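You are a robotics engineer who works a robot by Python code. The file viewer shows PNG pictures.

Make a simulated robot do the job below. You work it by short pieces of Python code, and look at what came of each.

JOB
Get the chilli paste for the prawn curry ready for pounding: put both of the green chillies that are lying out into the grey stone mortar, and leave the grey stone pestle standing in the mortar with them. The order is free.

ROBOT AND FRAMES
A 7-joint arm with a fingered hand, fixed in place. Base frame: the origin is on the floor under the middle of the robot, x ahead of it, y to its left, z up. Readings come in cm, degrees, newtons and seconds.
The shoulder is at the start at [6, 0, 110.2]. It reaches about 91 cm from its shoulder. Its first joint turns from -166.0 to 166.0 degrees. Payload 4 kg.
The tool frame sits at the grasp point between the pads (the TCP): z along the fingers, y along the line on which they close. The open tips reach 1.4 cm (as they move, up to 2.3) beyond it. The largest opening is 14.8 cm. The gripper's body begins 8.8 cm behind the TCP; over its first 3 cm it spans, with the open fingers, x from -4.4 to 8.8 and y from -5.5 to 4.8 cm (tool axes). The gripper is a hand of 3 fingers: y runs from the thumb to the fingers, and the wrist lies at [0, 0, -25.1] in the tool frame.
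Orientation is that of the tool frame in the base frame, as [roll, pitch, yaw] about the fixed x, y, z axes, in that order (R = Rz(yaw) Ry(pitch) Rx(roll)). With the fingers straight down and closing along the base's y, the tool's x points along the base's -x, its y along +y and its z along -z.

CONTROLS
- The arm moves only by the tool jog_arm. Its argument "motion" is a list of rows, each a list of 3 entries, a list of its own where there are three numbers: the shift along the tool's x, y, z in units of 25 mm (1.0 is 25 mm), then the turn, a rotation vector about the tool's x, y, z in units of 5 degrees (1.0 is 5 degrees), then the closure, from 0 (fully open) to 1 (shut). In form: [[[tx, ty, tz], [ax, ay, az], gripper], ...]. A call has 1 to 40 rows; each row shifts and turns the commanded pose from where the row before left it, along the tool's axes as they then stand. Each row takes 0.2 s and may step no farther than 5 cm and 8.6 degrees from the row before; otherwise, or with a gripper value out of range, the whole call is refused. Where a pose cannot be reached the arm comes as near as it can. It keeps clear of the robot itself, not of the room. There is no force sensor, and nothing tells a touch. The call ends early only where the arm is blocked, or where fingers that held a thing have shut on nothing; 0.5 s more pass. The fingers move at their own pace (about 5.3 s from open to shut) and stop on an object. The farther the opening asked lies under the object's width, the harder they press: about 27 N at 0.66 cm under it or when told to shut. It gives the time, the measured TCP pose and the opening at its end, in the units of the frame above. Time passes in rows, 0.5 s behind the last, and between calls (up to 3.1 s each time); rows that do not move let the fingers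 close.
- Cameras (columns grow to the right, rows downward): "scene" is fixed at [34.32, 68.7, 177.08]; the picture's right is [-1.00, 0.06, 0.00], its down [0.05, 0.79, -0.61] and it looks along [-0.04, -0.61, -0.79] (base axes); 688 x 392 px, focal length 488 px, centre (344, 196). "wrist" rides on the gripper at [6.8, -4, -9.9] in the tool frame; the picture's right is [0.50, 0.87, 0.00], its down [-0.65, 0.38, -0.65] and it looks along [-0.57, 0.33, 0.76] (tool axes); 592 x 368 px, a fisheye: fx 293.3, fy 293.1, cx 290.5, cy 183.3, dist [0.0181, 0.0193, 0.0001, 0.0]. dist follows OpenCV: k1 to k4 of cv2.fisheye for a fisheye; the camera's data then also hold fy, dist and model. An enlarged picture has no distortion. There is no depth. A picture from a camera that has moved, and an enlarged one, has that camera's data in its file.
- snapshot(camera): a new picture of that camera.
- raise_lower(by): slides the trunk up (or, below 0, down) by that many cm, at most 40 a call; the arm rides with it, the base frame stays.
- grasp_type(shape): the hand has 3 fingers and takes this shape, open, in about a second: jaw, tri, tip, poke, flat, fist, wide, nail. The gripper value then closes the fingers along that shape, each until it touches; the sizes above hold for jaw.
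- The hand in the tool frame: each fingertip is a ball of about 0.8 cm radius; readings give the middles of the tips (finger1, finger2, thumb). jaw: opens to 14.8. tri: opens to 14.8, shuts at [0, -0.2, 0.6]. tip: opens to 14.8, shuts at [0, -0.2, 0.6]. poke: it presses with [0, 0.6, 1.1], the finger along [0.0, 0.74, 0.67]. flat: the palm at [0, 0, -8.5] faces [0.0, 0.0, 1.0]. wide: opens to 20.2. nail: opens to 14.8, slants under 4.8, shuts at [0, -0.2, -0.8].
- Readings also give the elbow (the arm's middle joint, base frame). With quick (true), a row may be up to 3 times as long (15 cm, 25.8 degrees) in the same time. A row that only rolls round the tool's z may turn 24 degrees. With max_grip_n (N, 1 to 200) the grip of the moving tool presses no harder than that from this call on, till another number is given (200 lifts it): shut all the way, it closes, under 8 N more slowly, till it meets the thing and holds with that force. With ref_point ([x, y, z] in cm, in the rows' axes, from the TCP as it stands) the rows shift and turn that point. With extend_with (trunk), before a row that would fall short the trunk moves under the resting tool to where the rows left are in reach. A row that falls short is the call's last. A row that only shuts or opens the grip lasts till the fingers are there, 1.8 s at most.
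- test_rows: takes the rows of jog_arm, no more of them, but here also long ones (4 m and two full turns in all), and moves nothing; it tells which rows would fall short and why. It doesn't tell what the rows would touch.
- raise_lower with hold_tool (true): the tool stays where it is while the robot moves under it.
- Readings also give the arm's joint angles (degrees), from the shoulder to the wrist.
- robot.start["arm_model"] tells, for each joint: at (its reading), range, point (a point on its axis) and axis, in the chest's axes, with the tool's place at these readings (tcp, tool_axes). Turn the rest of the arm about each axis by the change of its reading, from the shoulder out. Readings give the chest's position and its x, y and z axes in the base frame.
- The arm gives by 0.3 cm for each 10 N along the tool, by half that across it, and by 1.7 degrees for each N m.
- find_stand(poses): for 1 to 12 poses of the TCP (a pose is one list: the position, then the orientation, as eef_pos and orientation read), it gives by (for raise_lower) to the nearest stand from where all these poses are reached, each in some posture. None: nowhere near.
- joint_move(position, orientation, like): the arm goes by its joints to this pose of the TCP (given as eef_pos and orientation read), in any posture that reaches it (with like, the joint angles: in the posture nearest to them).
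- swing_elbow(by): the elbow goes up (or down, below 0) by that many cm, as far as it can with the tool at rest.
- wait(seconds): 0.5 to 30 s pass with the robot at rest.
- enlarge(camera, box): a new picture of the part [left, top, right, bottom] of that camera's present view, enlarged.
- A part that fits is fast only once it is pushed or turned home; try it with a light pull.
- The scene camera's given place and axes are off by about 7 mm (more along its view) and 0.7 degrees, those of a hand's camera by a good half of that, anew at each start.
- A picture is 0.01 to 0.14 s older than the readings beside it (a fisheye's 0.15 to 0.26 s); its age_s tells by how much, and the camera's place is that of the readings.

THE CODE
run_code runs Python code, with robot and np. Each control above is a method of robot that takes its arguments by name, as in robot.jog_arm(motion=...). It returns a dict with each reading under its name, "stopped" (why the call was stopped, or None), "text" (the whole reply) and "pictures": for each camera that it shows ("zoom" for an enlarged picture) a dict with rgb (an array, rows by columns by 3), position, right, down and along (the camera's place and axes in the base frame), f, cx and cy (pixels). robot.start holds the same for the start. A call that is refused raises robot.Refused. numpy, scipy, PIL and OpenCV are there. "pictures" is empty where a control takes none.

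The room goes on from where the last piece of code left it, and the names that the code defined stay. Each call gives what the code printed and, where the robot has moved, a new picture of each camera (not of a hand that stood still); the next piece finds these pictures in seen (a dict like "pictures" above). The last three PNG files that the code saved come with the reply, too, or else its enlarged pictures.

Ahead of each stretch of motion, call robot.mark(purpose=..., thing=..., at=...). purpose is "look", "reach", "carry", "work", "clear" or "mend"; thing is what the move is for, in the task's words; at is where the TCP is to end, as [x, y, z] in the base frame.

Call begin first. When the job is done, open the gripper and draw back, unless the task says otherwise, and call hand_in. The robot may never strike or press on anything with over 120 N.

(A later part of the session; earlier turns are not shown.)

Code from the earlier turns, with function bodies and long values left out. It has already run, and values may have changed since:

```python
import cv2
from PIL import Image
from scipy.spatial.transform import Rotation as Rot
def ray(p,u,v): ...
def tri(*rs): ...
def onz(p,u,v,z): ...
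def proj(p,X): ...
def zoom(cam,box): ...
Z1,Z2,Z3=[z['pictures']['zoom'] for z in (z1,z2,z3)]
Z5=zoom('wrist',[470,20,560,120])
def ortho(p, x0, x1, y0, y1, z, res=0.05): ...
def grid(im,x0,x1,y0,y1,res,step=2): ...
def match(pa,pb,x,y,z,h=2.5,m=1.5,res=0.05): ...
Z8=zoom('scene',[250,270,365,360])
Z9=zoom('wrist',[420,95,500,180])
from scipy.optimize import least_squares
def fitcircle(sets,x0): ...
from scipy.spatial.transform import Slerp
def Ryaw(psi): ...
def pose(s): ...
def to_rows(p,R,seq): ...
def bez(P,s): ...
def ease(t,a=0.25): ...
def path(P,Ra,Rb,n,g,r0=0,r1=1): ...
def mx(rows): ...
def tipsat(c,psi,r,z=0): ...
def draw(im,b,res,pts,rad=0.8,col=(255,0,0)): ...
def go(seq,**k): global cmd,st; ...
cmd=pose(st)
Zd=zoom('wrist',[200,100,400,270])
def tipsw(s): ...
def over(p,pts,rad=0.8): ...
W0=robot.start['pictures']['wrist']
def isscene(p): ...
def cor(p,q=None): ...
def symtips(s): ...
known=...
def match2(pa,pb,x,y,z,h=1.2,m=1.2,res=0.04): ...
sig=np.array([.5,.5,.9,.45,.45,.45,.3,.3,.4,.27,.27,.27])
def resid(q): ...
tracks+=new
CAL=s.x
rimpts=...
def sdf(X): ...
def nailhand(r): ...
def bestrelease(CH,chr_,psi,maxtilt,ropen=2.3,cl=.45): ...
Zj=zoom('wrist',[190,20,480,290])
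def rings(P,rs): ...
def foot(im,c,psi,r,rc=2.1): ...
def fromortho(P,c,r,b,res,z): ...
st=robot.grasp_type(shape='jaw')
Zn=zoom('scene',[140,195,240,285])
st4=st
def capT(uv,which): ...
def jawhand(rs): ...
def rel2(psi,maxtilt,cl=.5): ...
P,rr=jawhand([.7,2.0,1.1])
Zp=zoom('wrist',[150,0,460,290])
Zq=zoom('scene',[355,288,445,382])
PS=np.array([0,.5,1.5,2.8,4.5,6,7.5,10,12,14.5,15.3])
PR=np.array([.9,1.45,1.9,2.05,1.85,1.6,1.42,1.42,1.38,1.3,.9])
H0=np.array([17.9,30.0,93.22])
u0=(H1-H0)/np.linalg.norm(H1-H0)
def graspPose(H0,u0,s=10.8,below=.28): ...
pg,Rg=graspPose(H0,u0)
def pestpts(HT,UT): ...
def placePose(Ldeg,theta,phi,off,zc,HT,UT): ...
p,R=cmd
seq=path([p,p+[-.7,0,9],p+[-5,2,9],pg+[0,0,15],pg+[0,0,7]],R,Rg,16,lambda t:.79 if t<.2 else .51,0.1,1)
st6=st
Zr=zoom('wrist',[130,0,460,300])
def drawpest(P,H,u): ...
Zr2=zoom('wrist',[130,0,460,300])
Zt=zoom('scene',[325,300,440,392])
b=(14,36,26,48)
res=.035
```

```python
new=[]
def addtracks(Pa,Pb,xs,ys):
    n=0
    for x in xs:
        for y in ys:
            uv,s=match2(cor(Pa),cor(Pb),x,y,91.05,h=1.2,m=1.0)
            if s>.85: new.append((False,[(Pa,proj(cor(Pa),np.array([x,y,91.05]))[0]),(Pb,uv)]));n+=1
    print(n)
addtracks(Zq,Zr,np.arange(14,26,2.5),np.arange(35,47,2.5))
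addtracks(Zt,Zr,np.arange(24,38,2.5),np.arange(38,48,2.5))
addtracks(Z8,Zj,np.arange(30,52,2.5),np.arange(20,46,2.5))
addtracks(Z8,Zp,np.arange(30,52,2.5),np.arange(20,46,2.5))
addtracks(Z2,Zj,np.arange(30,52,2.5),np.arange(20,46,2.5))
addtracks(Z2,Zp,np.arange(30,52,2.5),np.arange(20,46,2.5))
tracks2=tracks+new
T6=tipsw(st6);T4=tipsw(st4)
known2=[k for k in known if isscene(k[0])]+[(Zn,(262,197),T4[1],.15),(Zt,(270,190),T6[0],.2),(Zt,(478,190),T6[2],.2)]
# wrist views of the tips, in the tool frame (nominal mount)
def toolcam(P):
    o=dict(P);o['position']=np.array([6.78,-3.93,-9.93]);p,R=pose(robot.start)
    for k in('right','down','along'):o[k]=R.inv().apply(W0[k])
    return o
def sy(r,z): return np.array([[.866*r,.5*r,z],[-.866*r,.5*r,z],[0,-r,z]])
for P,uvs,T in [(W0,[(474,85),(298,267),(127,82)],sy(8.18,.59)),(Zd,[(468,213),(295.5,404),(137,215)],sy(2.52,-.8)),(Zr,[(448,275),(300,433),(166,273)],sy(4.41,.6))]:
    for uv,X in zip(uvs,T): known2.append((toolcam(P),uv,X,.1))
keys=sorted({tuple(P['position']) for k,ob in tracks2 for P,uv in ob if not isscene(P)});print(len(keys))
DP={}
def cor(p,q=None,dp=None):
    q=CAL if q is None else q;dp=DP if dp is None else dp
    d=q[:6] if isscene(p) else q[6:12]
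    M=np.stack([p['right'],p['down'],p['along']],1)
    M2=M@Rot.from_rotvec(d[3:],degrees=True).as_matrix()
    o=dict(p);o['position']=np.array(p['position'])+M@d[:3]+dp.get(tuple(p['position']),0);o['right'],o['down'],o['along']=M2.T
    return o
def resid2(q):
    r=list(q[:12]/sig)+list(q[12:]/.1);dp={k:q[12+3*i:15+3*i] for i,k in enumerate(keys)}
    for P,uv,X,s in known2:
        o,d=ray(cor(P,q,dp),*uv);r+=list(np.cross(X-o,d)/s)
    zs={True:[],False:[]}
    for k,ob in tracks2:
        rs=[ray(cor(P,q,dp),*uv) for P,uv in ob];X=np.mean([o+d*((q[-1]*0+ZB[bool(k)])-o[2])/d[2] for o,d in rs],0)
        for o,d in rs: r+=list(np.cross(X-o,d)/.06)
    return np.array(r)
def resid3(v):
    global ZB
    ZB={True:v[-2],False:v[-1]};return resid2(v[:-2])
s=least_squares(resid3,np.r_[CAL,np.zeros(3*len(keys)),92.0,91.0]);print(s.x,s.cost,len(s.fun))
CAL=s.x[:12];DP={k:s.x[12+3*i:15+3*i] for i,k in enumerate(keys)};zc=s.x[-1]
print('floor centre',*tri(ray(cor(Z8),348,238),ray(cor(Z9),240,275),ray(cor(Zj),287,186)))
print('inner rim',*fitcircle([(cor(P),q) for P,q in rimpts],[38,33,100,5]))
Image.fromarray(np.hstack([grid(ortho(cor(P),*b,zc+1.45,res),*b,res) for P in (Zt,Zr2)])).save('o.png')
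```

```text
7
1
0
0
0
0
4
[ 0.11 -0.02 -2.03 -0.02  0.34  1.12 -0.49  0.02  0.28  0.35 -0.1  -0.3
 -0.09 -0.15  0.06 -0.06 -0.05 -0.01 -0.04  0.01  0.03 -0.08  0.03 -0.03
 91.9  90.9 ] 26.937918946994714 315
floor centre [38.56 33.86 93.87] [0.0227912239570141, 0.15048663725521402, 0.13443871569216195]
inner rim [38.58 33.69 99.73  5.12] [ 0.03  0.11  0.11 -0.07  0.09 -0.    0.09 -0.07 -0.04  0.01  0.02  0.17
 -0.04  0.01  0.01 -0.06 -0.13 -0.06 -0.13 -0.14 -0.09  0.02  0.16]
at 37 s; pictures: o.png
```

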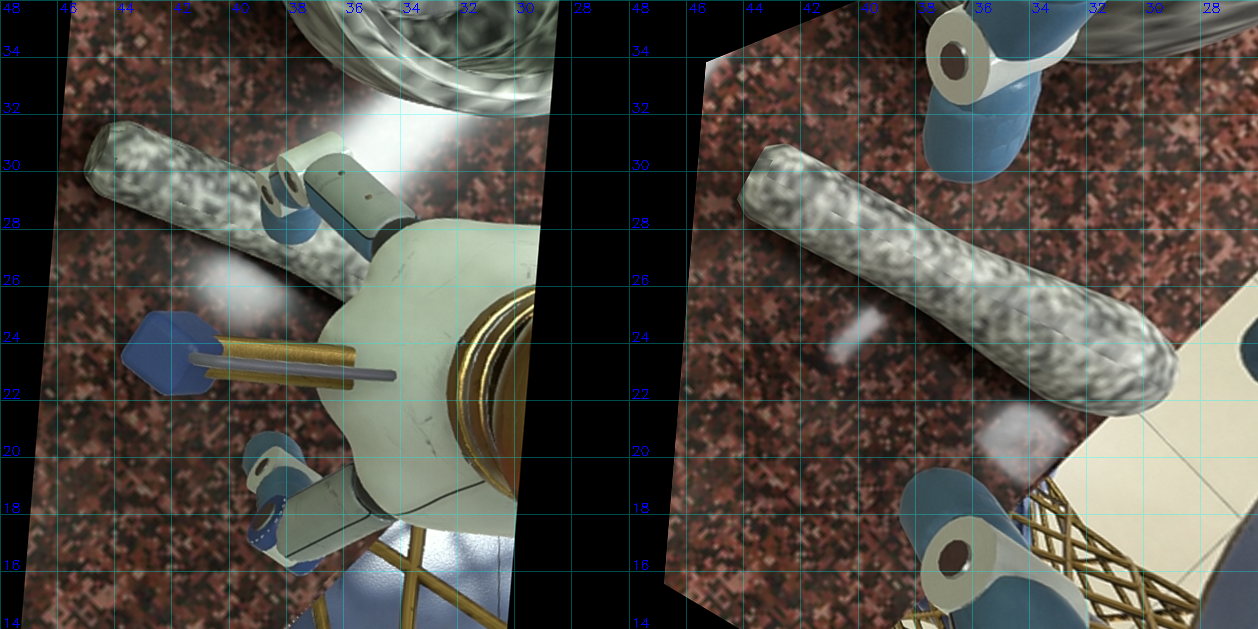

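```python
Zu=zoom('wrist',[300,0,480,110]);Zv=zoom('scene',[335,340,400,392])
print(Zu['position'],Zr['position'],Zv['position'],Zt['position'],Zq['position'],Zu['age_s'],Zv['age_s'])
for xy in [(21,41),(20,43),(26,44),(27,45),(32,41),(33,42.5),(32,39.5)]:
    for Pa,Pb in((Zt,Zr),(Zt,Zu),(Zv,Zu),(Zq,Zt)):
        uv,s=match2(cor(Pa),cor(Pb),*xy,90.9,h=1.0,m=1.3)
        if s>.6: print(xy,round(s,2),onz(cor(Pb),*uv,90.9)[:2]-xy)
b=(22,36,35,49);res=.022
Image.fromarray(np.hstack([grid(ortho(cor(P),*b,zc,res),*b,res) for P in (Zv,Zu)])).save('o.png')
```

```text
[ 25.83  46.91 109.43] [ 25.83  46.91 109.43] [ 34.32  68.7  177.08] [ 34.32  68.7  177.08] [ 34.32  68.7  177.08] 0.218 0.108
(21, 41) 0.97 [0.02 0.02]
(21, 41) 0.94 [-0.02  0.02]
(20, 43) 0.98 [0.02 0.02]
(20, 43) 0.97 [-0.02 -0.02]
(26, 44) 0.97 [ 0.06 -0.06]
(32, 41) 0.9 [-0.02 -0.14]
(32, 41) 0.9 [-0.02 -0.14]
(32, 41) 0.89 [-0.02 -0.14]
(32, 41) 0.68 [0.02 0.02]
(33, 42.5) 0.96 [ 0.06 -0.14]
(33, 42.5) 0.95 [ 0.06 -0.14]
(33, 42.5) 0.95 [ 0.06 -0.18]
(33, 42.5) 0.94 [ 0.02 -0.02]
(32, 39.5) 0.95 [ 0.02 -0.14]
(32, 39.5) 0.95 [ 0.02 -0.14]
(32, 39.5) 0.94 [ 0.02 -0.14]
(32, 39.5) 0.92 [-0.02 -0.02]
at 37 s; pictures: o.png
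```

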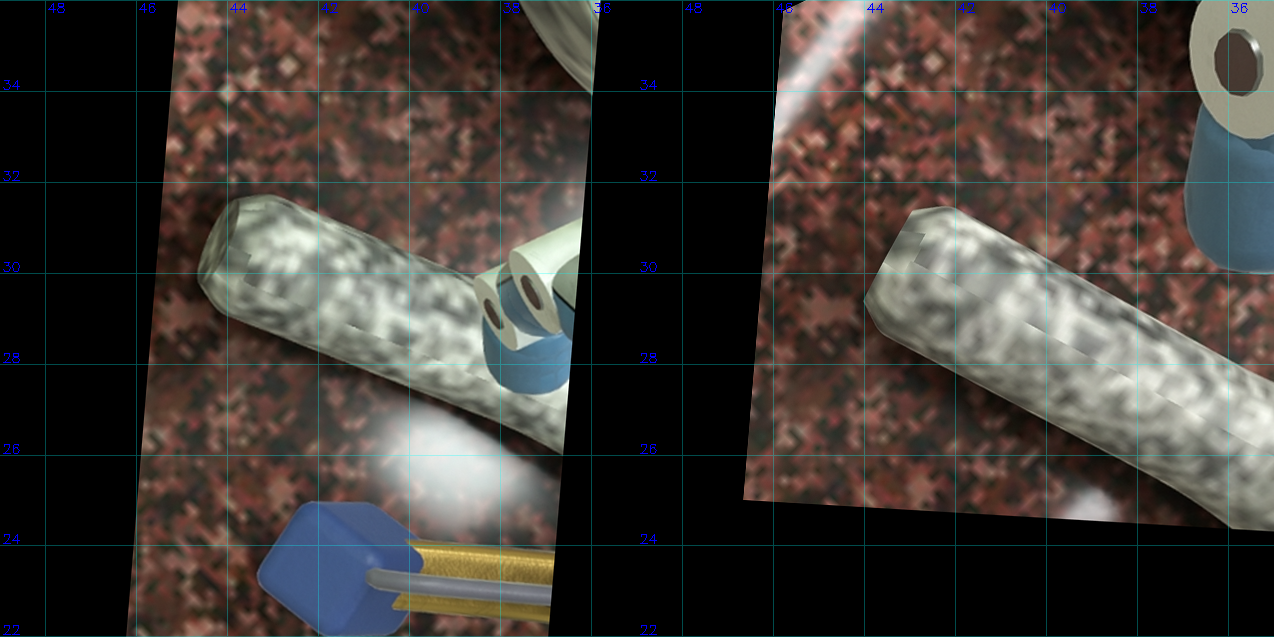

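```python
st=robot.wait(seconds=1.0);print(st['text'])
Zr3=zoom('wrist',[130,0,460,300]);Zt3=zoom('scene',[325,300,440,392])
b=(14,36,26,48);res=.035
Image.fromarray(np.hstack([grid(ortho(cor(P),*b,zc+1.45,res),*b,res) for P in (Zt3,Zr3)])).save('o.png')
Image.fromarray(Zr3['rgb']).save('a.png');Image.fromarray(Zt3['rgb']).save('b.png')
```

```text
t: 38.4
eef_pos: [24.55, 38.52, 99.86]
orientation: [179.9, 3.7, 55.3]
width: 7.27
shape: jaw
fingertips: [[3.83, 2.24, 0.59], [-3.8, 2.21, 0.68], [-0.07, -4.4, 0.56]]
joint angles: [-57.5, 21.4, 7.9, 103.4, -2.8, 59.0, 101.2]
elbow: [14.02, 13.62, 140.32]
trunk travel left (down, up): [-53.7, 5.3]
chest position: [0.05, -0.02, 110.11]
chest axes: [[1.0, 0.0, 0.0], [0.0, 1.0, -0.0002], [0.0, 0.0002, 1.0]]
at 38 s; pictures: scene, wrist, o.png, a.png, b.png
```

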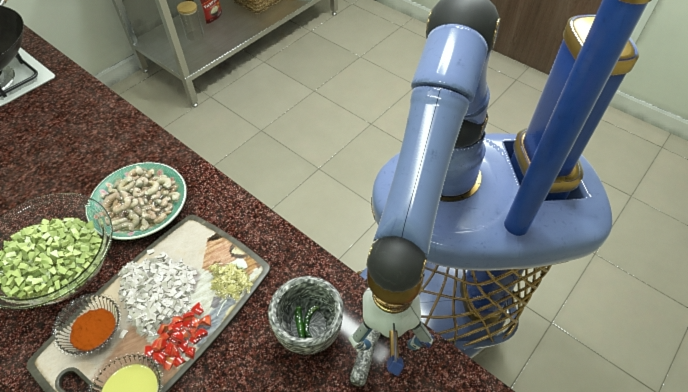

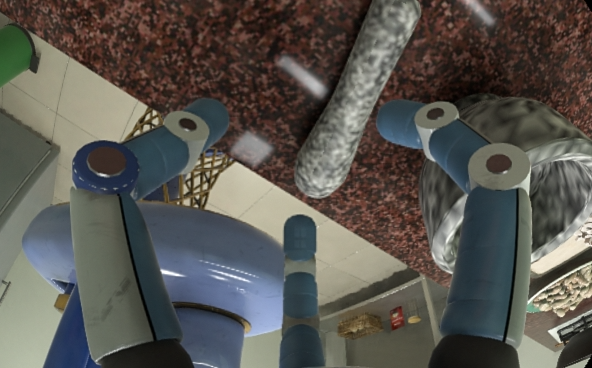

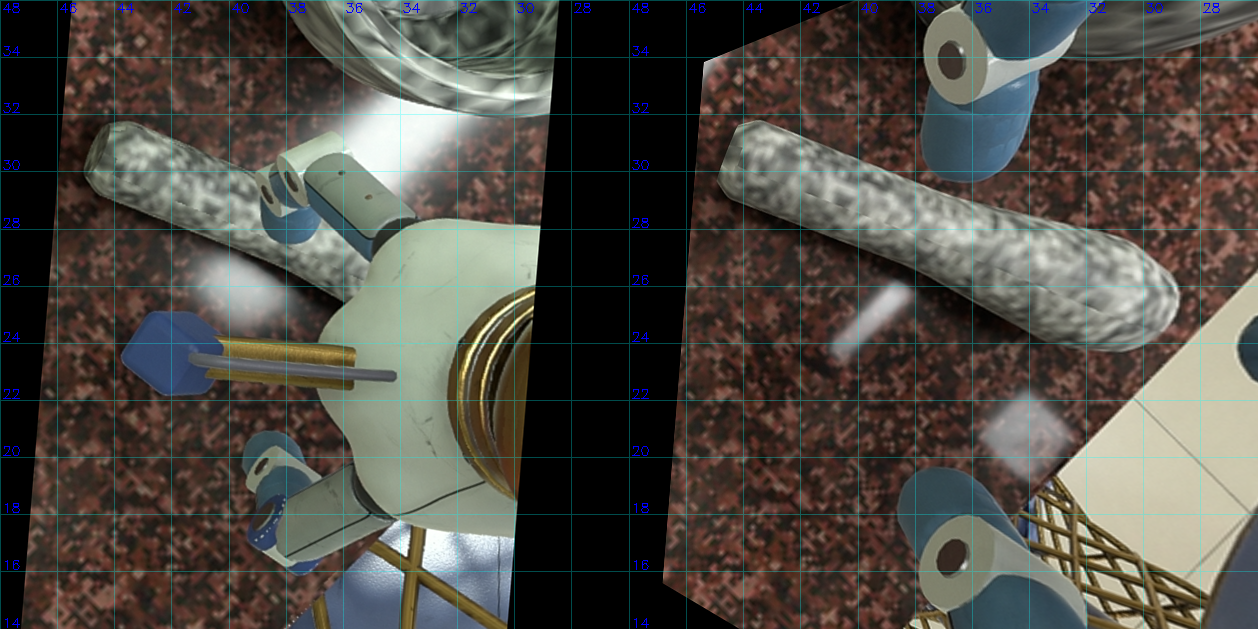

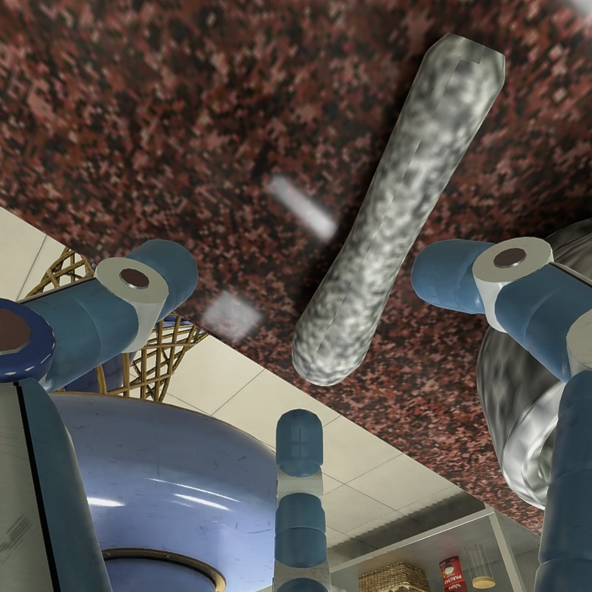

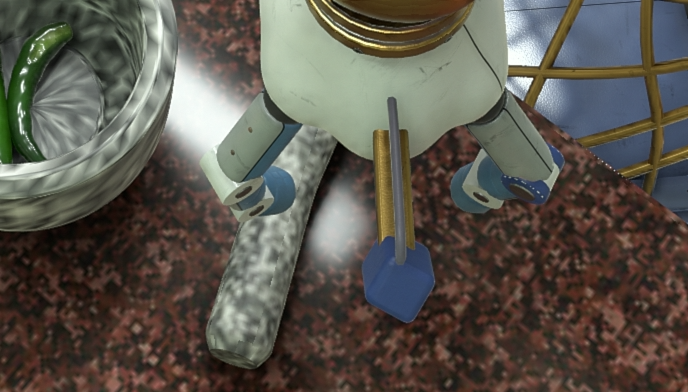

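```python
new=[]
addtracks(Zq,Zr3,np.arange(14,26,2.5),np.arange(35,47,2.5))
addtracks(Zt3,Zr3,np.arange(24,38,1.5),np.arange(38,48,1.5))
tracks2=tracks+new
keys=sorted({tuple(P['position']) for k,ob in tracks2 for P,uv in ob if not isscene(P)})
s=least_squares(resid3,np.r_[CAL,np.zeros(3*len(keys)),92.0,91.0]);print(s.x,s.cost,len(s.fun))
CAL=s.x[:12];DP={k:s.x[12+3*i:15+3*i] for i,k in enumerate(keys)};zc=s.x[-1]
print('floor centre',*tri(ray(cor(Z8),348,238),ray(cor(Z9),240,275),ray(cor(Zj),287,186)))
print('inner rim',*fitcircle([(cor(P),q) for P,q in rimpts],[38,33,100,5]))
print('floor',*fitcircle([(cor(Z8),[(273,240),(348,168),(424,235),(296,188),(400,187)]),(cor(Z9),[(190,340),(260,322),(310,280),(333,235)]),(cor(Zj),[(208,175),(372,180),(290,257),(232,232),(348,235),(240,117),(345,120)])],[38,33,94,3]))
sil_new=[(Zr3,[(427,52),(410,93),(393,135),(375,180),(357,225),(338,261),(318,292),(300,322),(292,350),(303,378),(325,386),(352,373),(368,348),(382,311),(395,277),(412,243),(437,200),(460,162),(485,120),(504,84)]),
         (Zt3,[(207,327),(220,285),(235,240),(275,346),(288,297),(302,245),(317,195),(333,153),(290,148)])]
sil_old=[(Zq,[(232,312),(255,272),(280,230),(305,188),(323,150),(335,115),(350,80),(370,55),(395,42),(425,52),(439,80),(433,112),(410,148),(385,180),(362,212),(340,252),(315,297),(290,345)])]
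def silres(sil,H,u,PRr):
    ss=np.linspace(0,PS[-1],120);rr_=np.interp(ss,PS,PRr);e1=np.cross(u,[0,0.1,1]);e1/=np.linalg.norm(e1);e2=np.cross(u,e1);out=[]
    for P,pts in sil:
        P=cor(P)
        for uv in pts:
            o,d=ray(P,*uv);t0=(H+u*7-o)@d;X=o+d*(t0+np.linspace(-10,10,500))[:,None]-H
            s_=X@u;rho=np.linalg.norm(X-s_[:,None]*u,axis=1)
            out.append(np.min(np.maximum(np.maximum(-s_,s_-PS[-1]),(rho-np.interp(s_,PS,PRr)))))
    return out
def uu(az,el): return np.array([np.cos(el)*np.cos(az),np.cos(el)*np.sin(az),np.sin(el)])
def f(q):
    r=silres(sil_new,q[:3],uu(q[3],q[4]),q[8:])+silres(sil_old,np.r_[q[5:7],q[2]],uu(q[7],q[4]),q[8:])
    e=q[:3]+uu(q[3],q[4])*PS[-1];o,d=ray(cor(Zr3),477,45)
    return np.r_[r,(q[8:]-PR)*.15,np.cross(e-o,d)*.5]
s=least_squares(f,np.r_[25.3,29.5,93,np.radians(71),-.06,17.9,30,np.radians(55),PR],diff_step=1e-4);print(s.x,np.degrees(s.x[3:5]),np.abs(s.fun).max())
H0=s.x[:3];u0=uu(*s.x[3:5]);PR=s.x[8:]
print('underside',H0[2]+u0[2]*PS-PR)
Image.fromarray(drawpest(Zr3,H0,u0)).save('a.png');Image.fromarray(drawpest(Zt3,H0,u0)).save('b.png')
```

```text
7
5
[ 0.33 -0.05 -1.92  0.01  0.22  0.96 -0.48  0.01  0.27  0.39 -0.11 -0.11
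 -0.03 -0.06 -0.03 -0.04 -0.02 -0.02 -0.06  0.01  0.03 -0.1   0.01  0.
 91.96 90.99] 18.68414512163504 339
floor centre [38.51 33.85 94.01] [0.07809327029883596, 0.22447721639183263, 0.15088457986008771]
inner rim [38.53 33.68 99.87  5.12] [-0.04  0.11  0.16 -0.09  0.04  0.04  0.12 -0.13  0.03  0.05  0.02  0.13
  0.03  0.06  0.03 -0.07 -0.19 -0.09 -0.13 -0.13 -0.09  0.01  0.13]
floor [38.55 33.76 93.47  3.17] [-0.1   0.14  0.11  0.11  0.11 -0.02 -0.1  -0.13 -0.05 -0.1   0.08  0.09
 -0.21  0.27 -0.08 -0.12]
[24.5  31.35 95.11  1.13 -0.18 17.61 30.39  0.93  0.9   0.16  1.47  1.76
  1.86  1.06  1.28  1.25  1.35  1.39  1.19] [ 64.89 -10.58] 0.5786570604865975
underside [94.21 94.86 93.37 92.83 92.43 92.95 92.45 92.02 91.56 91.06 91.11]
at 38 s; pictures: a.png, b.png
```

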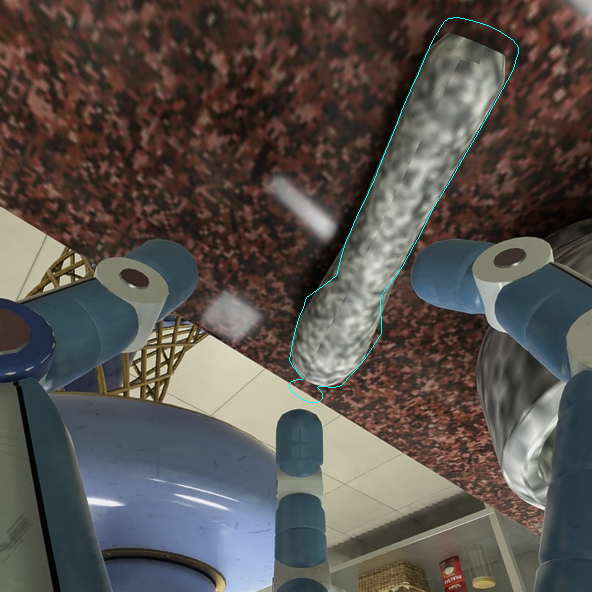

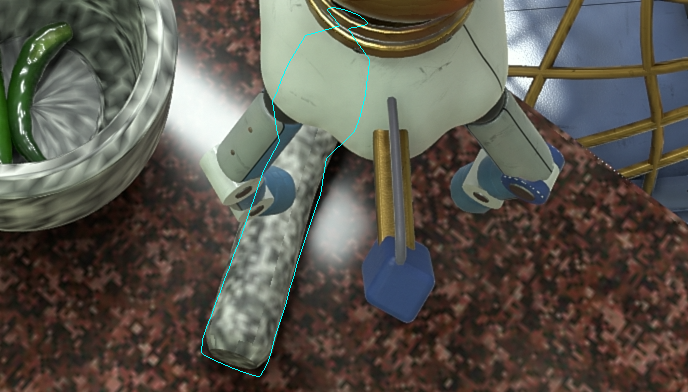

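```python
PS0=np.array([0,.5,1.5,2.8,4.5,6,7.5,10,12,14.7,15.3]);PR0=np.array([.7,1.25,1.75,1.9,1.75,1.5,1.35,1.38,1.38,1.33,.95])
def f(q):
    global PS
    PS=PS0*q[8];pr=q[9:];u=uu(q[3],q[4])
    r=silres(sil_new,q[:3],u,pr)+silres(sil_old,np.r_[q[5:7],q[2]],uu(q[7],q[4]),pr)
    e=q[:3]+u*PS[-1];o,d=ray(cor(Zr3),477,45);o2,d2=ray(cor(Zt3),236,357)
    e0=np.r_[q[5:7],q[2]]+uu(q[7],q[4])*PS[-1];o3,d3=ray(cor(Zq),252,342)
    un=q[2]+u[2]*PS-pr
    return np.r_[r,(pr-PR0)*.6,np.cross(e-o,d),np.cross(e-o2,d2),np.cross(e0-o3,d3),2*(un[3]-zc),2*(un[9]-zc)]
x0=np.r_[25.3,29.7,93,np.radians(71),-.05,17.9,30,np.radians(55),1,PR0]
s=least_squares(lambda d:f(x0+d),np.zeros(len(x0)),x_scale=np.r_[1,1,1,.1,.1,1,1,.1,.1,np.ones(11)]);q=x0+s.x;f(q);print(q,np.degrees(q[3:5]),np.abs(s.fun).max())
H0=q[:3];u0=uu(*q[3:5]);PR=q[9:]
print('underside',H0[2]+u0[2]*PS-PR)
ss=np.linspace(0,PS[-1],200);w=np.interp(ss,PS,PR)**2;print('len',PS[-1],'com',ss@w/w.sum(),'vol',np.pi*w.mean()*PS[-1])
def pestpts(HT,UT):
    e1=np.cross(UT,[0.1,1,0.2]);e1/=np.linalg.norm(e1);e2=np.cross(UT,e1)
    ss=np.r_[0,.25,np.arange(.5,PS[-1],.5),PS[-1]];t=np.linspace(0,2*np.pi,16,endpoint=False)
    return np.array([HT+UT*s+np.interp(s,PS,PR)*(np.cos(a)*e1+np.sin(a)*e2) for s in ss for a in t]),np.repeat(ss,16)
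Image.fromarray(drawpest(Zr3,H0,u0)).save('a.png');Image.fromarray(drawpest(Zt3,H0,u0)).save('b.png');Image.fromarray(drawpest(Zq,np.r_[q[5:7],q[2]],uu(q[7],q[4]))).save('c.png')
pg,Rg=graspPose(H0,u0,10.6,.22);print(pg,Rg.as_euler('xyz',degrees=True))
P,rr=jawhand([4.42]*3);X=Rg.apply(P)+pg;print('mortar clear',(sdf(X)-rr).min(),'counter clear',(X[:,2]-rr-zc).min())
print(Rg.apply(np.array(st['fingertips']))+pg)
```

```text
[24.86 30.71 93.17  1.18 -0.05 17.76 30.35  0.94  0.98  0.7   1.42  1.8
  1.97  1.74  1.18  1.31  1.3   1.34  1.41  0.95] [67.36 -2.92] 0.9295972771616297
underside [92.47 91.72 91.29 91.06 91.21 91.69 91.49 91.38 91.23 91.03 91.46]
len 14.973110675173983 com 6.634271255366394 vol 101.0328949658901
[29.59 40.23 93.01] [180.     2.92  67.36]
mortar clear 0.16933358650076236 counter clear 0.34778207061296484
[[33.12 42.87 92.23]
 [30.16 35.85 92.53]
 [25.49 41.84 92.46]]
at 38 s; pictures: a.png, b.png, c.png
```

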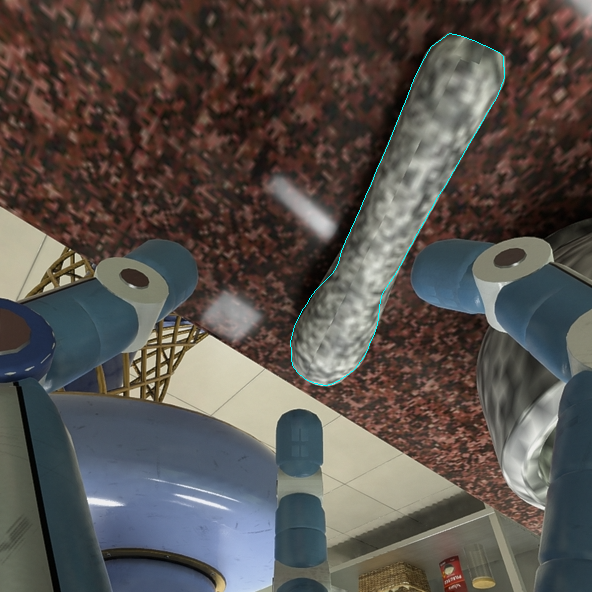

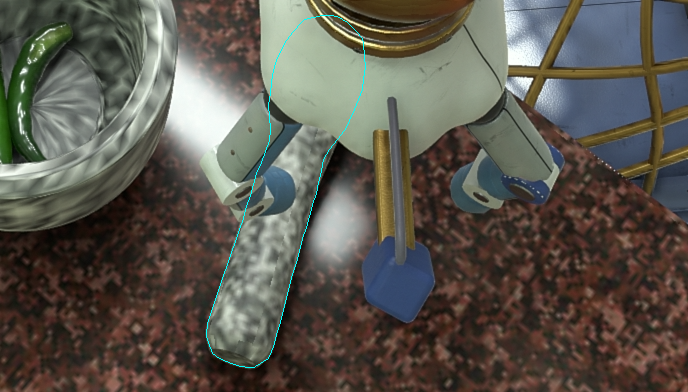

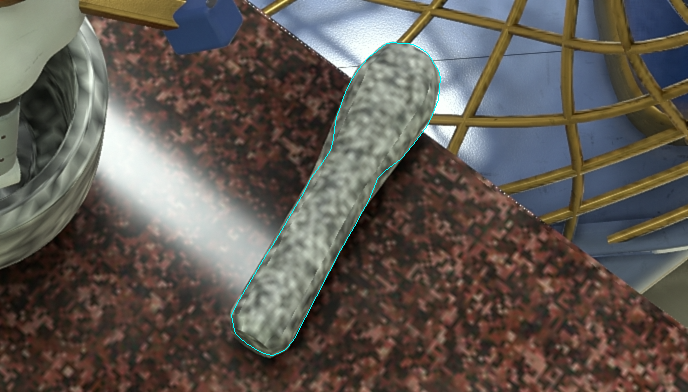

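```python
sil_new[1]=(Zt3,sil_new[1][1][:-1])
s=least_squares(lambda d:f(x0+d),np.zeros(len(x0)),x_scale=np.r_[1,1,1,.1,.1,1,1,.1,.1,np.ones(11)]);q=x0+s.x;f(q);print(q,np.degrees(q[3:5]),np.abs(s.fun).max())
H0=q[:3];u0=uu(*q[3:5]);PR=q[9:]
MC=np.array([38.53,33.75]);prof=np.array([[0,93.95],[3.17,93.55],[4.58,95.75],[5.12,99.9],[6.0,99.9],[6.55,99.2],[6.55,95],[5.5,91],[0,91]])
pg0,Rg0=graspPose(H0,u0,10.6,.22)
Rg=Rg0*Rot.from_euler('x',-5,degrees=True)
pg=H0+u0*10.6-Rg.apply([0,-.6,.6-.25])
print(pg,Rg.apply([0,0,-1]))
p,R=cmd
seq=path([p,pg+[-1.2,0,6.5],pg+[0,0,6.5],pg+[0,0,3.5],pg],R,Rg,10,.53,0,.6)
P,rr=jawhand([4.3]*3)
def dpest(X):
    X=X-H0;s_=np.clip(X@u0,0,PS[-1]);return np.linalg.norm(X-s_[:,None]*u0,axis=1)-np.interp(s_,PS,PR)
for q_,Q,g in seq:
    X=Q.apply(P)+q_;print(q_,(sdf(X)-rr).min().round(2),(dpest(X)-rr).min().round(2),(X[:,2]-rr-zc).min().round(2))
```

```text
[24.92 30.38 93.04  1.19 -0.04 17.7  30.25  0.94  0.99  0.63  1.34  1.79
  1.92  1.72  1.51  1.29  1.31  1.34  1.41  0.94] [68.08 -2.38] 0.16484151846657813
[29.41 40.01 93.  ] [-0.07  0.07  1.  ]
[24.86 38.59 99.83] 3.84 4.06 7.15
[25.63 38.9  99.75] 3.77 3.94 7.14
[26.84 39.35 99.58] 3.57 3.88 6.93
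[28.08 39.74 99.14] 2.66 3.78 6.41
[28.93 39.94 98.11] 1.34 3.23 5.3
[29.27 40.   96.78] 0.86 2.31 3.94
[29.38 40.01 95.41] 0.76 1.35 2.57
[29.4  40.01 94.1 ] 0.68 0.68 1.26
[29.41 40.01 93.28] 0.68 0.49 0.43
[29.41 40.01 93.  ] 0.68 0.48 0.16
at 38 s; pictures: none, as the robot has not moved
```

```python
robot.mark(purpose='reach',thing='grey stone pestle',at=list(pg))
go(seq);
Zw=zoom('wrist',[130,30,480,330]);Zx=zoom('scene',[300,290,420,392])
Image.fromarray(drawpest(Zw,H0,u0)).save('a.png');Image.fromarray(drawpest(Zx,H0,u0)).save('b.png')
```

```text
max step (np.float64(1.375915548681437), np.float64(2.9050970862728405))
t: 40.7
eef_pos: [29.38, 40.0, 92.99]
orientation: [175.0, 2.4, 68.1]
width: 6.96
shape: jaw
fingertips: [[3.76, 2.14, 0.55], [-3.6, 2.13, 0.54], [0.04, -4.22, 0.56]]
joint angles: [-57.4, 31.6, 6.7, 100.8, -11.4, 50.3, 92.6]
elbow: [17.01, 17.81, 136.86]
joints allow a turn about the tool's z of: [130.0, -300.0]
trunk travel left (down, up): [-53.7, 5.3]
chest position: [0.05, -0.02, 110.11]
chest axes: [[1.0, 0.0, 0.0], [0.0, 1.0, -0.0002], [0.0, 0.0002, 1.0]]
at 41 s; pictures: scene, wrist, a.png, b.png
```

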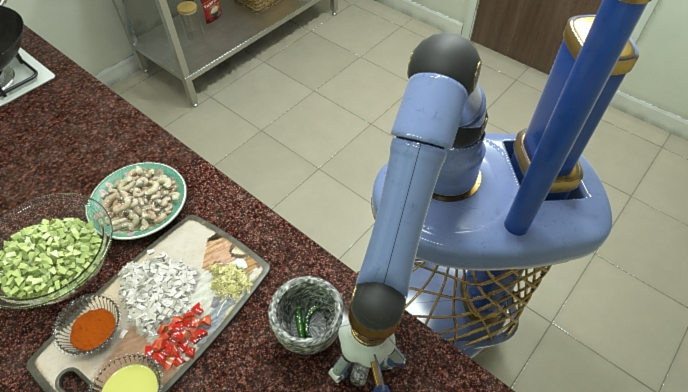

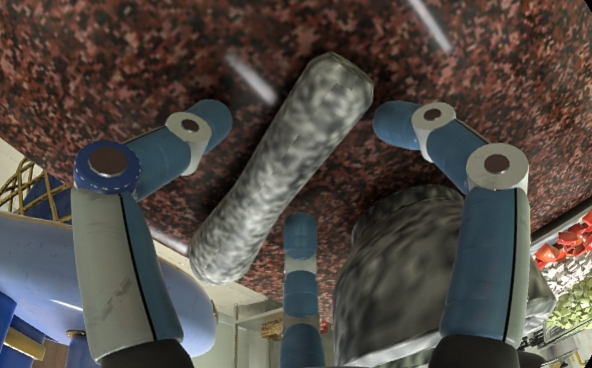

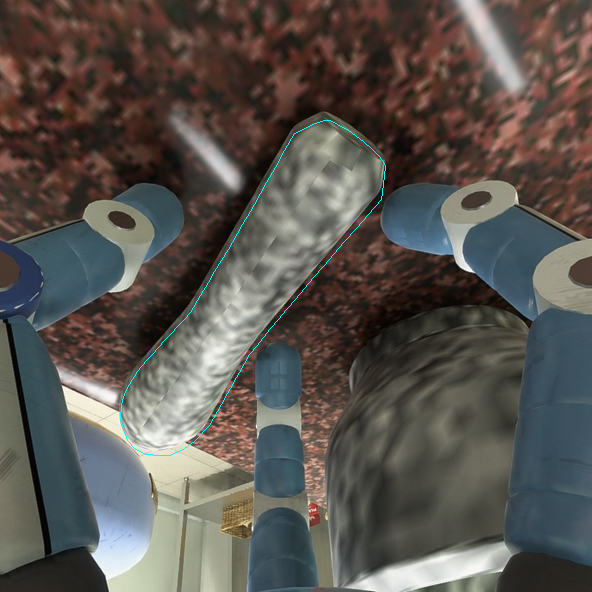

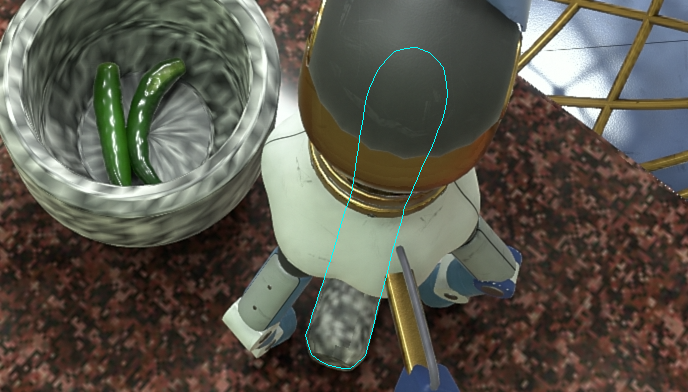

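```python
go([(pg,Rg,1.0)],max_grip_n=200);
Zw=zoom('wrist',[130,30,480,330])
Image.fromarray(drawpest(Zw,H0,u0)).save('a.png')
```

```text
max step (np.float64(0.0), np.float64(3.976178636341649e-16))
t: 44.8
eef_pos: [29.23, 39.93, 92.82]
orientation: [174.9, 2.4, 68.1]
width: 3.08
shape: jaw
fingertips: [[0.35, 0.91, 0.06], [-0.77, 0.76, 0.02], [-0.01, -2.73, 0.6]]
joint angles: [-57.4, 31.6, 6.7, 100.9, -11.4, 50.1, 92.5]
elbow: [17.01, 17.81, 136.86]
joints allow a turn about the tool's z of: [130.0, -300.0]
trunk travel left (down, up): [-53.7, 5.3]
chest position: [0.06, -0.01, 110.11]
chest axes: [[1.0, 0.0, -0.0001], [0.0, 1.0, -0.0003], [0.0001, 0.0003, 1.0]]
at 45 s; pictures: scene, wrist, a.png
```

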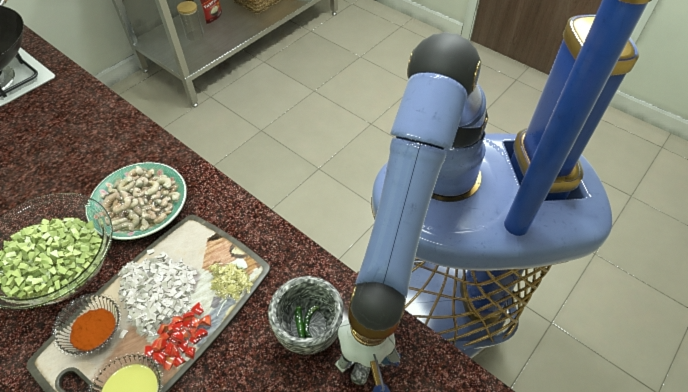

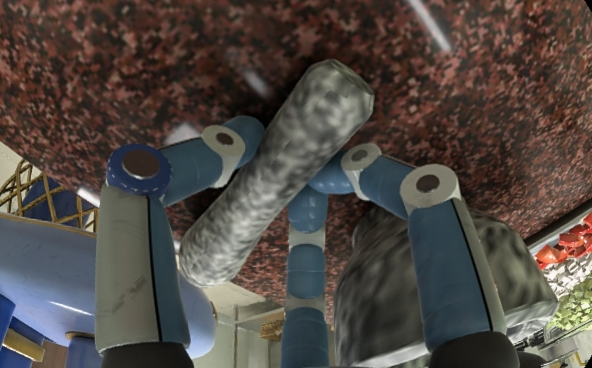

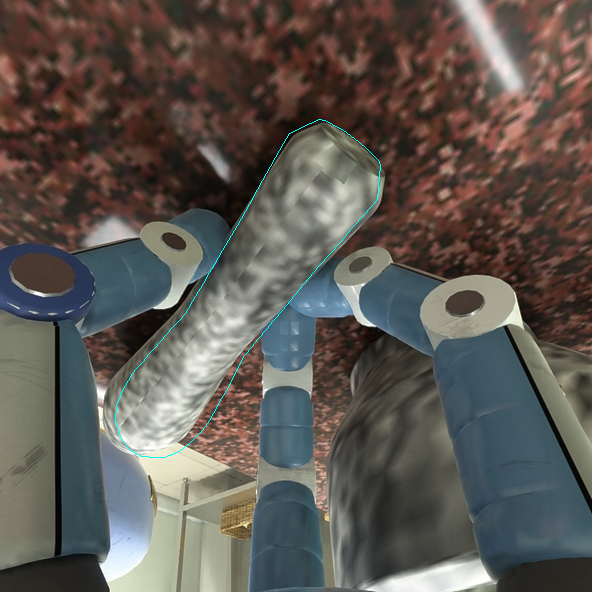

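```python
Zx=zoom('scene',[325,330,410,392])
Image.fromarray(Zw['rgb']).resize((1184,1184),Image.LANCZOS).save('a.png');Image.fromarray(Zx['rgb']).save('b.png')
```

```text
at 45 s; pictures: a.png, b.png
```

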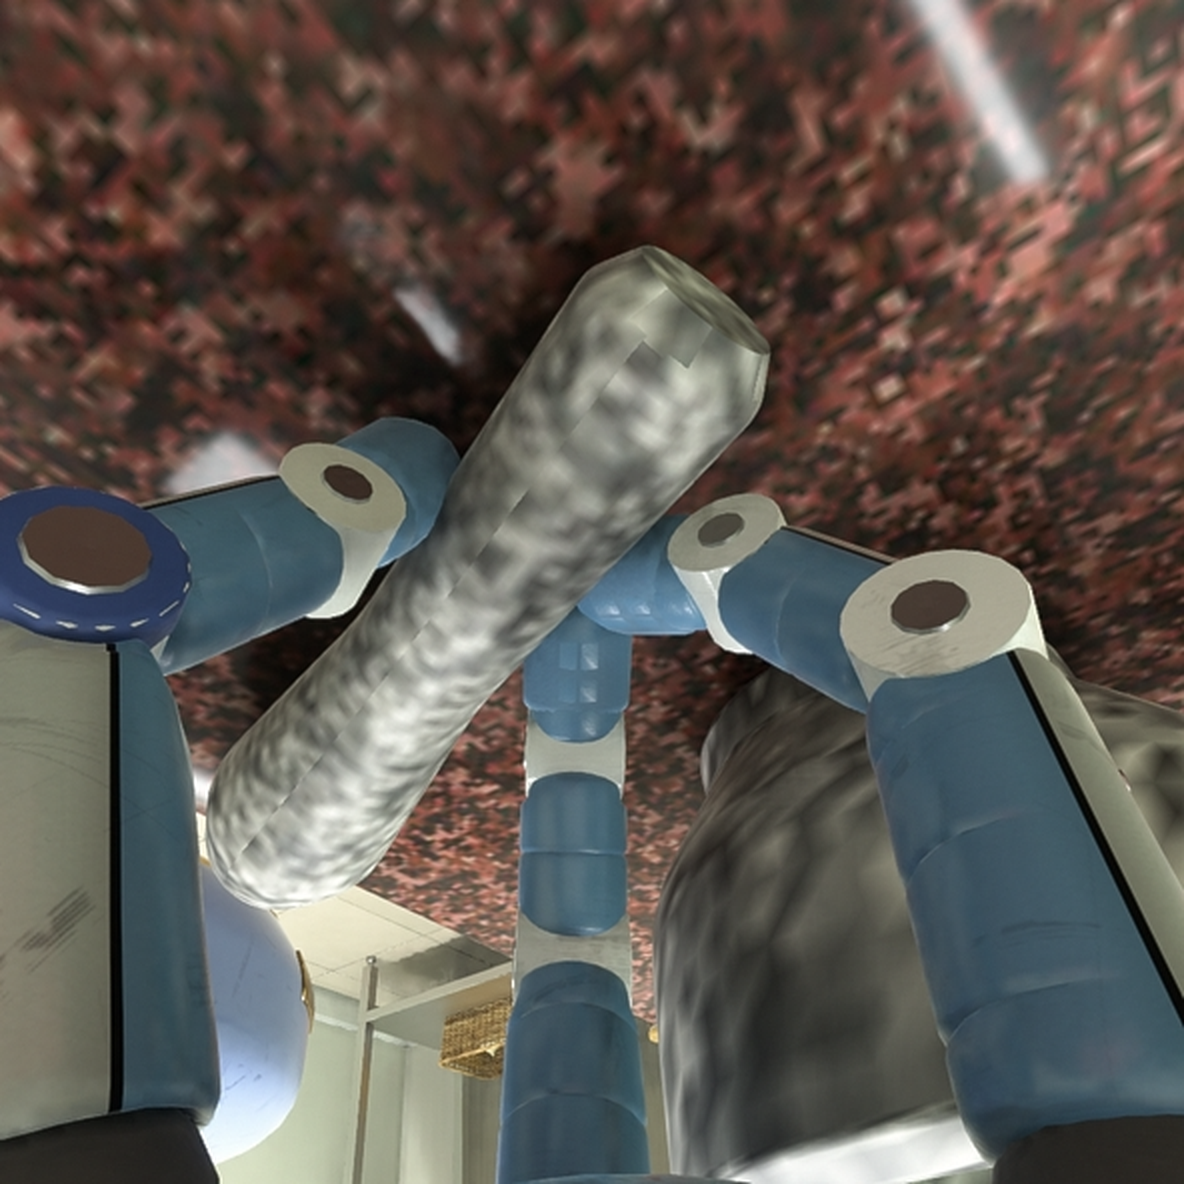

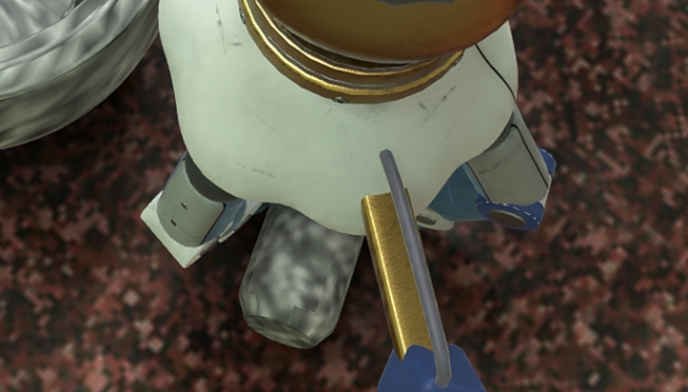

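```python
def fitpest(sil,ends,H,u):
    e1=np.cross(u,[0.1,0.2,1]);e1/=np.linalg.norm(e1);e2=np.cross(u,e1)
    def mk(d):
        v=u+.1*d[3]*e1+.1*d[4]*e2;v/=np.linalg.norm(v);return H+u*10+d[:3]-v*10,v
    def g(d):
        h,v=mk(d);r=list(silres(sil,h,v,PR))
        for P,uv in ends:
            o,dd=ray(cor(P),*uv);r+=list(np.cross(h+v*PS[-1]-o,dd))
        return np.array(r)
    s=least_squares(g,np.zeros(5));return *mk(s.x),np.abs(s.fun).max()
pts=np.array([(585,272),(545,335),(500,400),(462,460),(390,575),(345,632),(290,692),(240,750),(210,810),(220,875),(275,908),(340,892),(385,850),(430,780),(475,712),(520,662),(690,490),(755,415)])/2
H1,u1,e=fitpest([(Zw,pts),(Zx,[(243,285),(255,245),(267,210),(362,240),(348,290)])],[(Zw,(353,300)),(Zx,(280,333))],H0,u0)
print(H1,u1,e,'underside',H1[2]+u1[2]*PS-PR)
p,R=cmd;HT=R.inv().apply(H1-p);UT=R.inv().apply(u1);print(HT,UT,HT+UT*10.6)
```

```text
[24.45 30.73 92.37] [0.36 0.91 0.2 ] 1.744893290985217 underside [91.74 91.13 90.88 91.01 91.55 92.06 92.58 93.06 93.43 93.9  94.49]
[-10.42  -1.22   0.96] [ 0.97  0.02 -0.24] [-0.14 -1.03 -1.6 ]
at 45 s; pictures: none, as the robot has not moved
```

```python
H1,u1,e=fitpest([(Zw,pts),(Zx,[(243,285),(255,245),(267,210),(362,240),(348,290)])],[(Zw,(353,150)),(Zx,(280,333))],H0,u0)
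print(H1,u1,e,'underside',H1[2]+u1[2]*PS-PR)
p,R=cmd;HT=R.inv().apply(H1-p);UT=R.inv().apply(u1);print(HT,UT,HT+UT*10.6)
print(capT((224,140),'t'),capT((140,163),'t'),capT((359,156),'f'),capT((428,183),'f'))
```

```text
[24.41 30.56 92.9 ] [0.4  0.92 0.01] 0.10653438971340945 underside [92.27 91.56 91.12 90.99 91.22 91.44 91.66 91.67 91.65 91.6  92.07]
[-10.62  -1.15   0.45] [ 1.    0.03 -0.05] [-0.04 -0.8  -0.05]
[ 3.76 -1.81] [ 5.66 -4.29] [ 2.54 -1.84] [ 4.16 -4.19]
at 45 s; pictures: none, as the robot has not moved
```

```python
def body():
    P=[];Rr=[]
    for z in(-10.3,-12.5):
        for a in np.linspace(0,6.28,12,endpoint=False):P.append([3.9*np.cos(a),3.9*np.sin(a),z]);Rr.append(1.5)
    for z in(-15,-19,-25):P.append([0,0,z]);Rr.append(4.5)
    P.append([6.8,-4,-10.5]);Rr.append(2.2)
    return np.array(P),np.array(Rr)
BP,BR=body()
def clear(q_,Q,rs=(1,1,2.7)):
    P,rr=jawhand(rs);PP,SS=pestpts(HT,UT);X=Q.apply(PP)+q_
    return np.array([(sdf(Q.apply(P)+q_)-rr).min(),(sdf(Q.apply(BP)+q_)-BR).min(),sdf(X).min(),X[:,2].min()-zc])
pf,Rf=placePose(175,15,55,1.7,95.9,HT,UT)
p,R=cmd;hcT=HT+UT*2.0;hc0=R.apply(hcT)+p;sl=Slerp([0,1],Rot.concatenate([R,Rf]));print(np.degrees((R.inv()*Rf).magnitude()))
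for t in np.linspace(0,.7,8):
    Q=sl(t);q_=hc0-Q.apply(hcT);print(round(t,2),q_,Q.apply(UT),clear(q_,Q))
```

```text
101.7815767731892
0.0 [29.41 40.01 93.  ] [0.4  0.92 0.01] [1.25 2.86 4.16 0.05]
0.1 [28.63 40.29 94.15] [0.31 0.94 0.15] [1.53 3.54 4.49 0.11]
0.2 [27.84 40.33 95.32] [0.21 0.93 0.28] [1.78 4.05 4.71 0.1 ]
0.3 [27.05 40.11 96.48] [0.12 0.9  0.42] [1.99 4.41 4.89 0.09]
0.4 [26.3  39.65 97.58] [0.03 0.84 0.55] [ 2.17  4.63  5.02 -0.01]
0.5 [25.6  38.96 98.6 ] [-0.05  0.75  0.66] [ 2.34  4.71  5.1  -0.06]
0.6 [24.98 38.06 99.51] [-0.12  0.63  0.77] [ 2.48  4.66  5.14 -0.07]
0.7 [ 24.46  36.98 100.26] [-0.17  0.5   0.85] [ 2.6   4.49  5.19 -0.1 ]
at 45 s; pictures: none, as the robot has not moved
```

```python
seq=[];n=10
for i in range(1,n+1):
    e=ease(i/n,.2);Q=sl(.55*e);seq.append((hc0+[0,0,.1*e+2.0*e**4]-Q.apply(hcT),Q,1.0))
robot.mark(purpose='carry',thing='grey stone pestle',at=list(pf))
go(seq);
def look(box=[290,270,420,392]):
    global Zw,Zx
    Zw=zoom('wrist',[130,30,480,330]);Zx=zoom('scene',box);p,R=cmd
    Image.fromarray(drawpest(toolcam(Zw),HT,UT)).save('a.png');Image.fromarray(drawpest(Zx,R.apply(HT)+p,R.apply(UT))).save('b.png')
look()
```

```text
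max step (np.float64(1.424853667397446), np.float64(6.997483403156775))
t: 47.3
eef_pos: [25.25, 38.44, 101.19]
orientation: [179.2, -43.0, 99.9]
width: 3.02
shape: jaw
fingertips: [[0.2, 0.75, 0.06], [-0.96, 0.63, 0.18], [0.02, -2.84, 0.6]]
joint angles: [23.0, 24.3, 76.5, 134.9, 41.6, 14.1, -1.8]
elbow: [20.77, -2.31, 140.66]
joints allow a turn about the tool's z of: [200.0, -280.0]
trunk travel left (down, up): [-53.7, 5.3]
chest position: [0.06, -0.0, 110.11]
chest axes: [[1.0, 0.0, -0.0001], [0.0, 1.0, -0.0004], [0.0001, 0.0004, 1.0]]
at 47 s; pictures: scene, wrist, a.png, b.png
```

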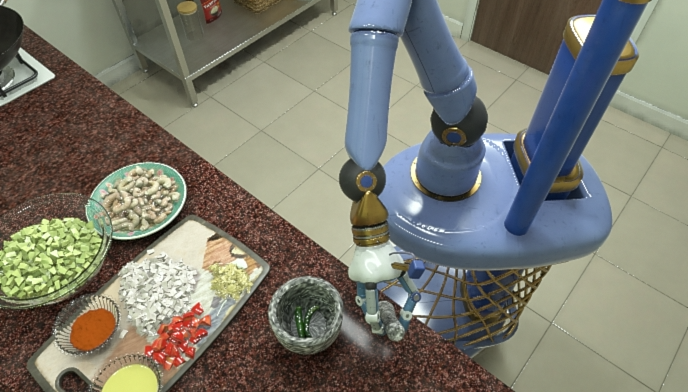

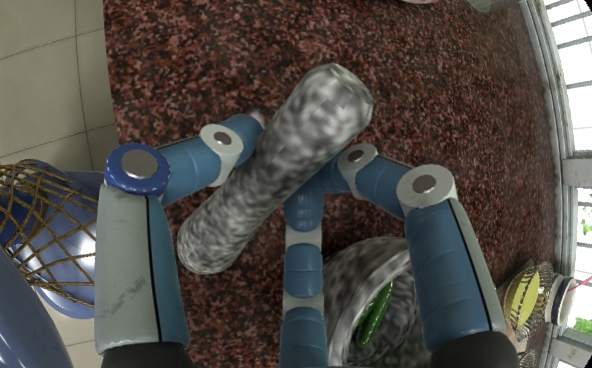

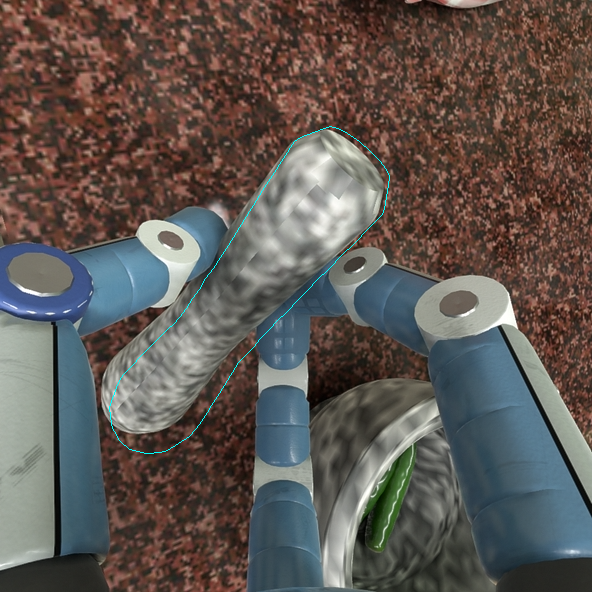

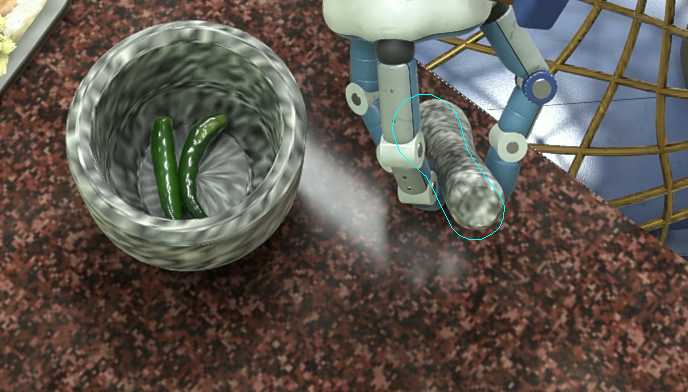

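```python
pts=[(293,143),(268,175),(245,208),(228,240),(185,295),(160,320),(130,345),(108,370),(102,397),(112,422),(135,432),(165,425),(188,400),(207,374),(230,347),(255,322),(362,235),(380,215)]
p,R=cmd
H1,u1,e=fitpest([(Zw,pts),(Zx,[(437,99),(460,108),(471,125),(474,150),(503,200),(478,229),(450,205)])],[(Zw,(352,160)),(Zx,(479,205))],R.apply(HT)+p,R.apply(UT))
print(H1,u1,e)
HT=R.inv().apply(H1-p);UT=R.inv().apply(u1);print(HT,UT,HT+UT*10.6);print(clear(p,R))
look()
hcT=HT+UT*2.0
ph,Rh=placePose(175,12,50,1.5,103.5,HT,UT)
hc0=R.apply(hcT)+p;hc1=Rh.apply(hcT)+ph
seq=[(h-Q.apply(hcT),Q,g) for h,Q,g in path([hc0,hc0+[0,0,9],hc1+[-7,-1,5],hc1+[0,0,3],hc1],R,Rh,13,1.0,0,.8)]
for q_,Q,g in seq: print(q_,Q.apply(UT),clear(q_,Q))
pf,Rf=placePose(175,25,50,1.7,95.9,HT,UT)
print(robot.test_rows(motion=to_rows(*cmd,seq+[(pf,Rf,1),(pf+Rf.apply([0,0,-8])+[0,0,8],Rf,.5)]))['text'])
```

```text
[24.64 31.42 93.11] [-0.03  0.63  0.77] 0.17577052467308008
[-10.56  -1.81   1.14] [ 0.99  0.07 -0.13] [-0.08 -1.05 -0.27]
[3.16 6.51 5.56 1.66]
[ 25.2   38.43 101.6 ] [-0.04  0.62  0.78] [3.37 6.74 5.56 2.  ]
[ 24.99  38.11 102.89] [-0.07  0.58  0.81] [3.99 7.41 5.53 3.01]
[ 24.87  37.63 104.91] [-0.1   0.51  0.85] [5.02 8.51 5.35 4.62]
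[ 25.1   37.12 107.32] [-0.13  0.44  0.89] [6.48 9.94 4.86 6.67]
[ 25.72  36.6  109.59] [-0.16  0.37  0.92] [ 7.98 11.26  4.48  8.63]
[ 26.75  36.08 111.61] [-0.18  0.29  0.94] [ 9.39 12.2   4.22 10.38]
[ 28.21  35.58 113.22] [-0.19  0.21  0.96] [10.64 12.79  4.02 11.79]
[ 30.02  35.1  114.3 ] [-0.2   0.13  0.97] [11.53 13.01  4.01 12.71]
[ 32.06  34.72 114.71] [-0.21  0.06  0.98] [12.02 12.78  4.11 13.02]
[ 34.11  34.66 114.32] [-0.21  0.02  0.98] [11.69 12.16  4.03 12.6 ]
[ 35.45  34.81 113.37] [-0.21  0.02  0.98] [10.57 11.25  3.76 11.64]
[ 35.88  34.87 112.48] [-0.21  0.02  0.98] [ 9.63 10.41  3.39 10.76]
[ 35.91  34.87 112.15] [-0.21  0.02  0.98] [ 9.3  10.09  3.22 10.43]
every row is in reach
fingertips at the last pose, as now bent (base frame): [[37.7, 29.1, 115.6], [38.3, 29.0, 114.6], [35.1, 27.4, 113.8]]
at 47 s; pictures: scene, wrist, a.png, b.png
```

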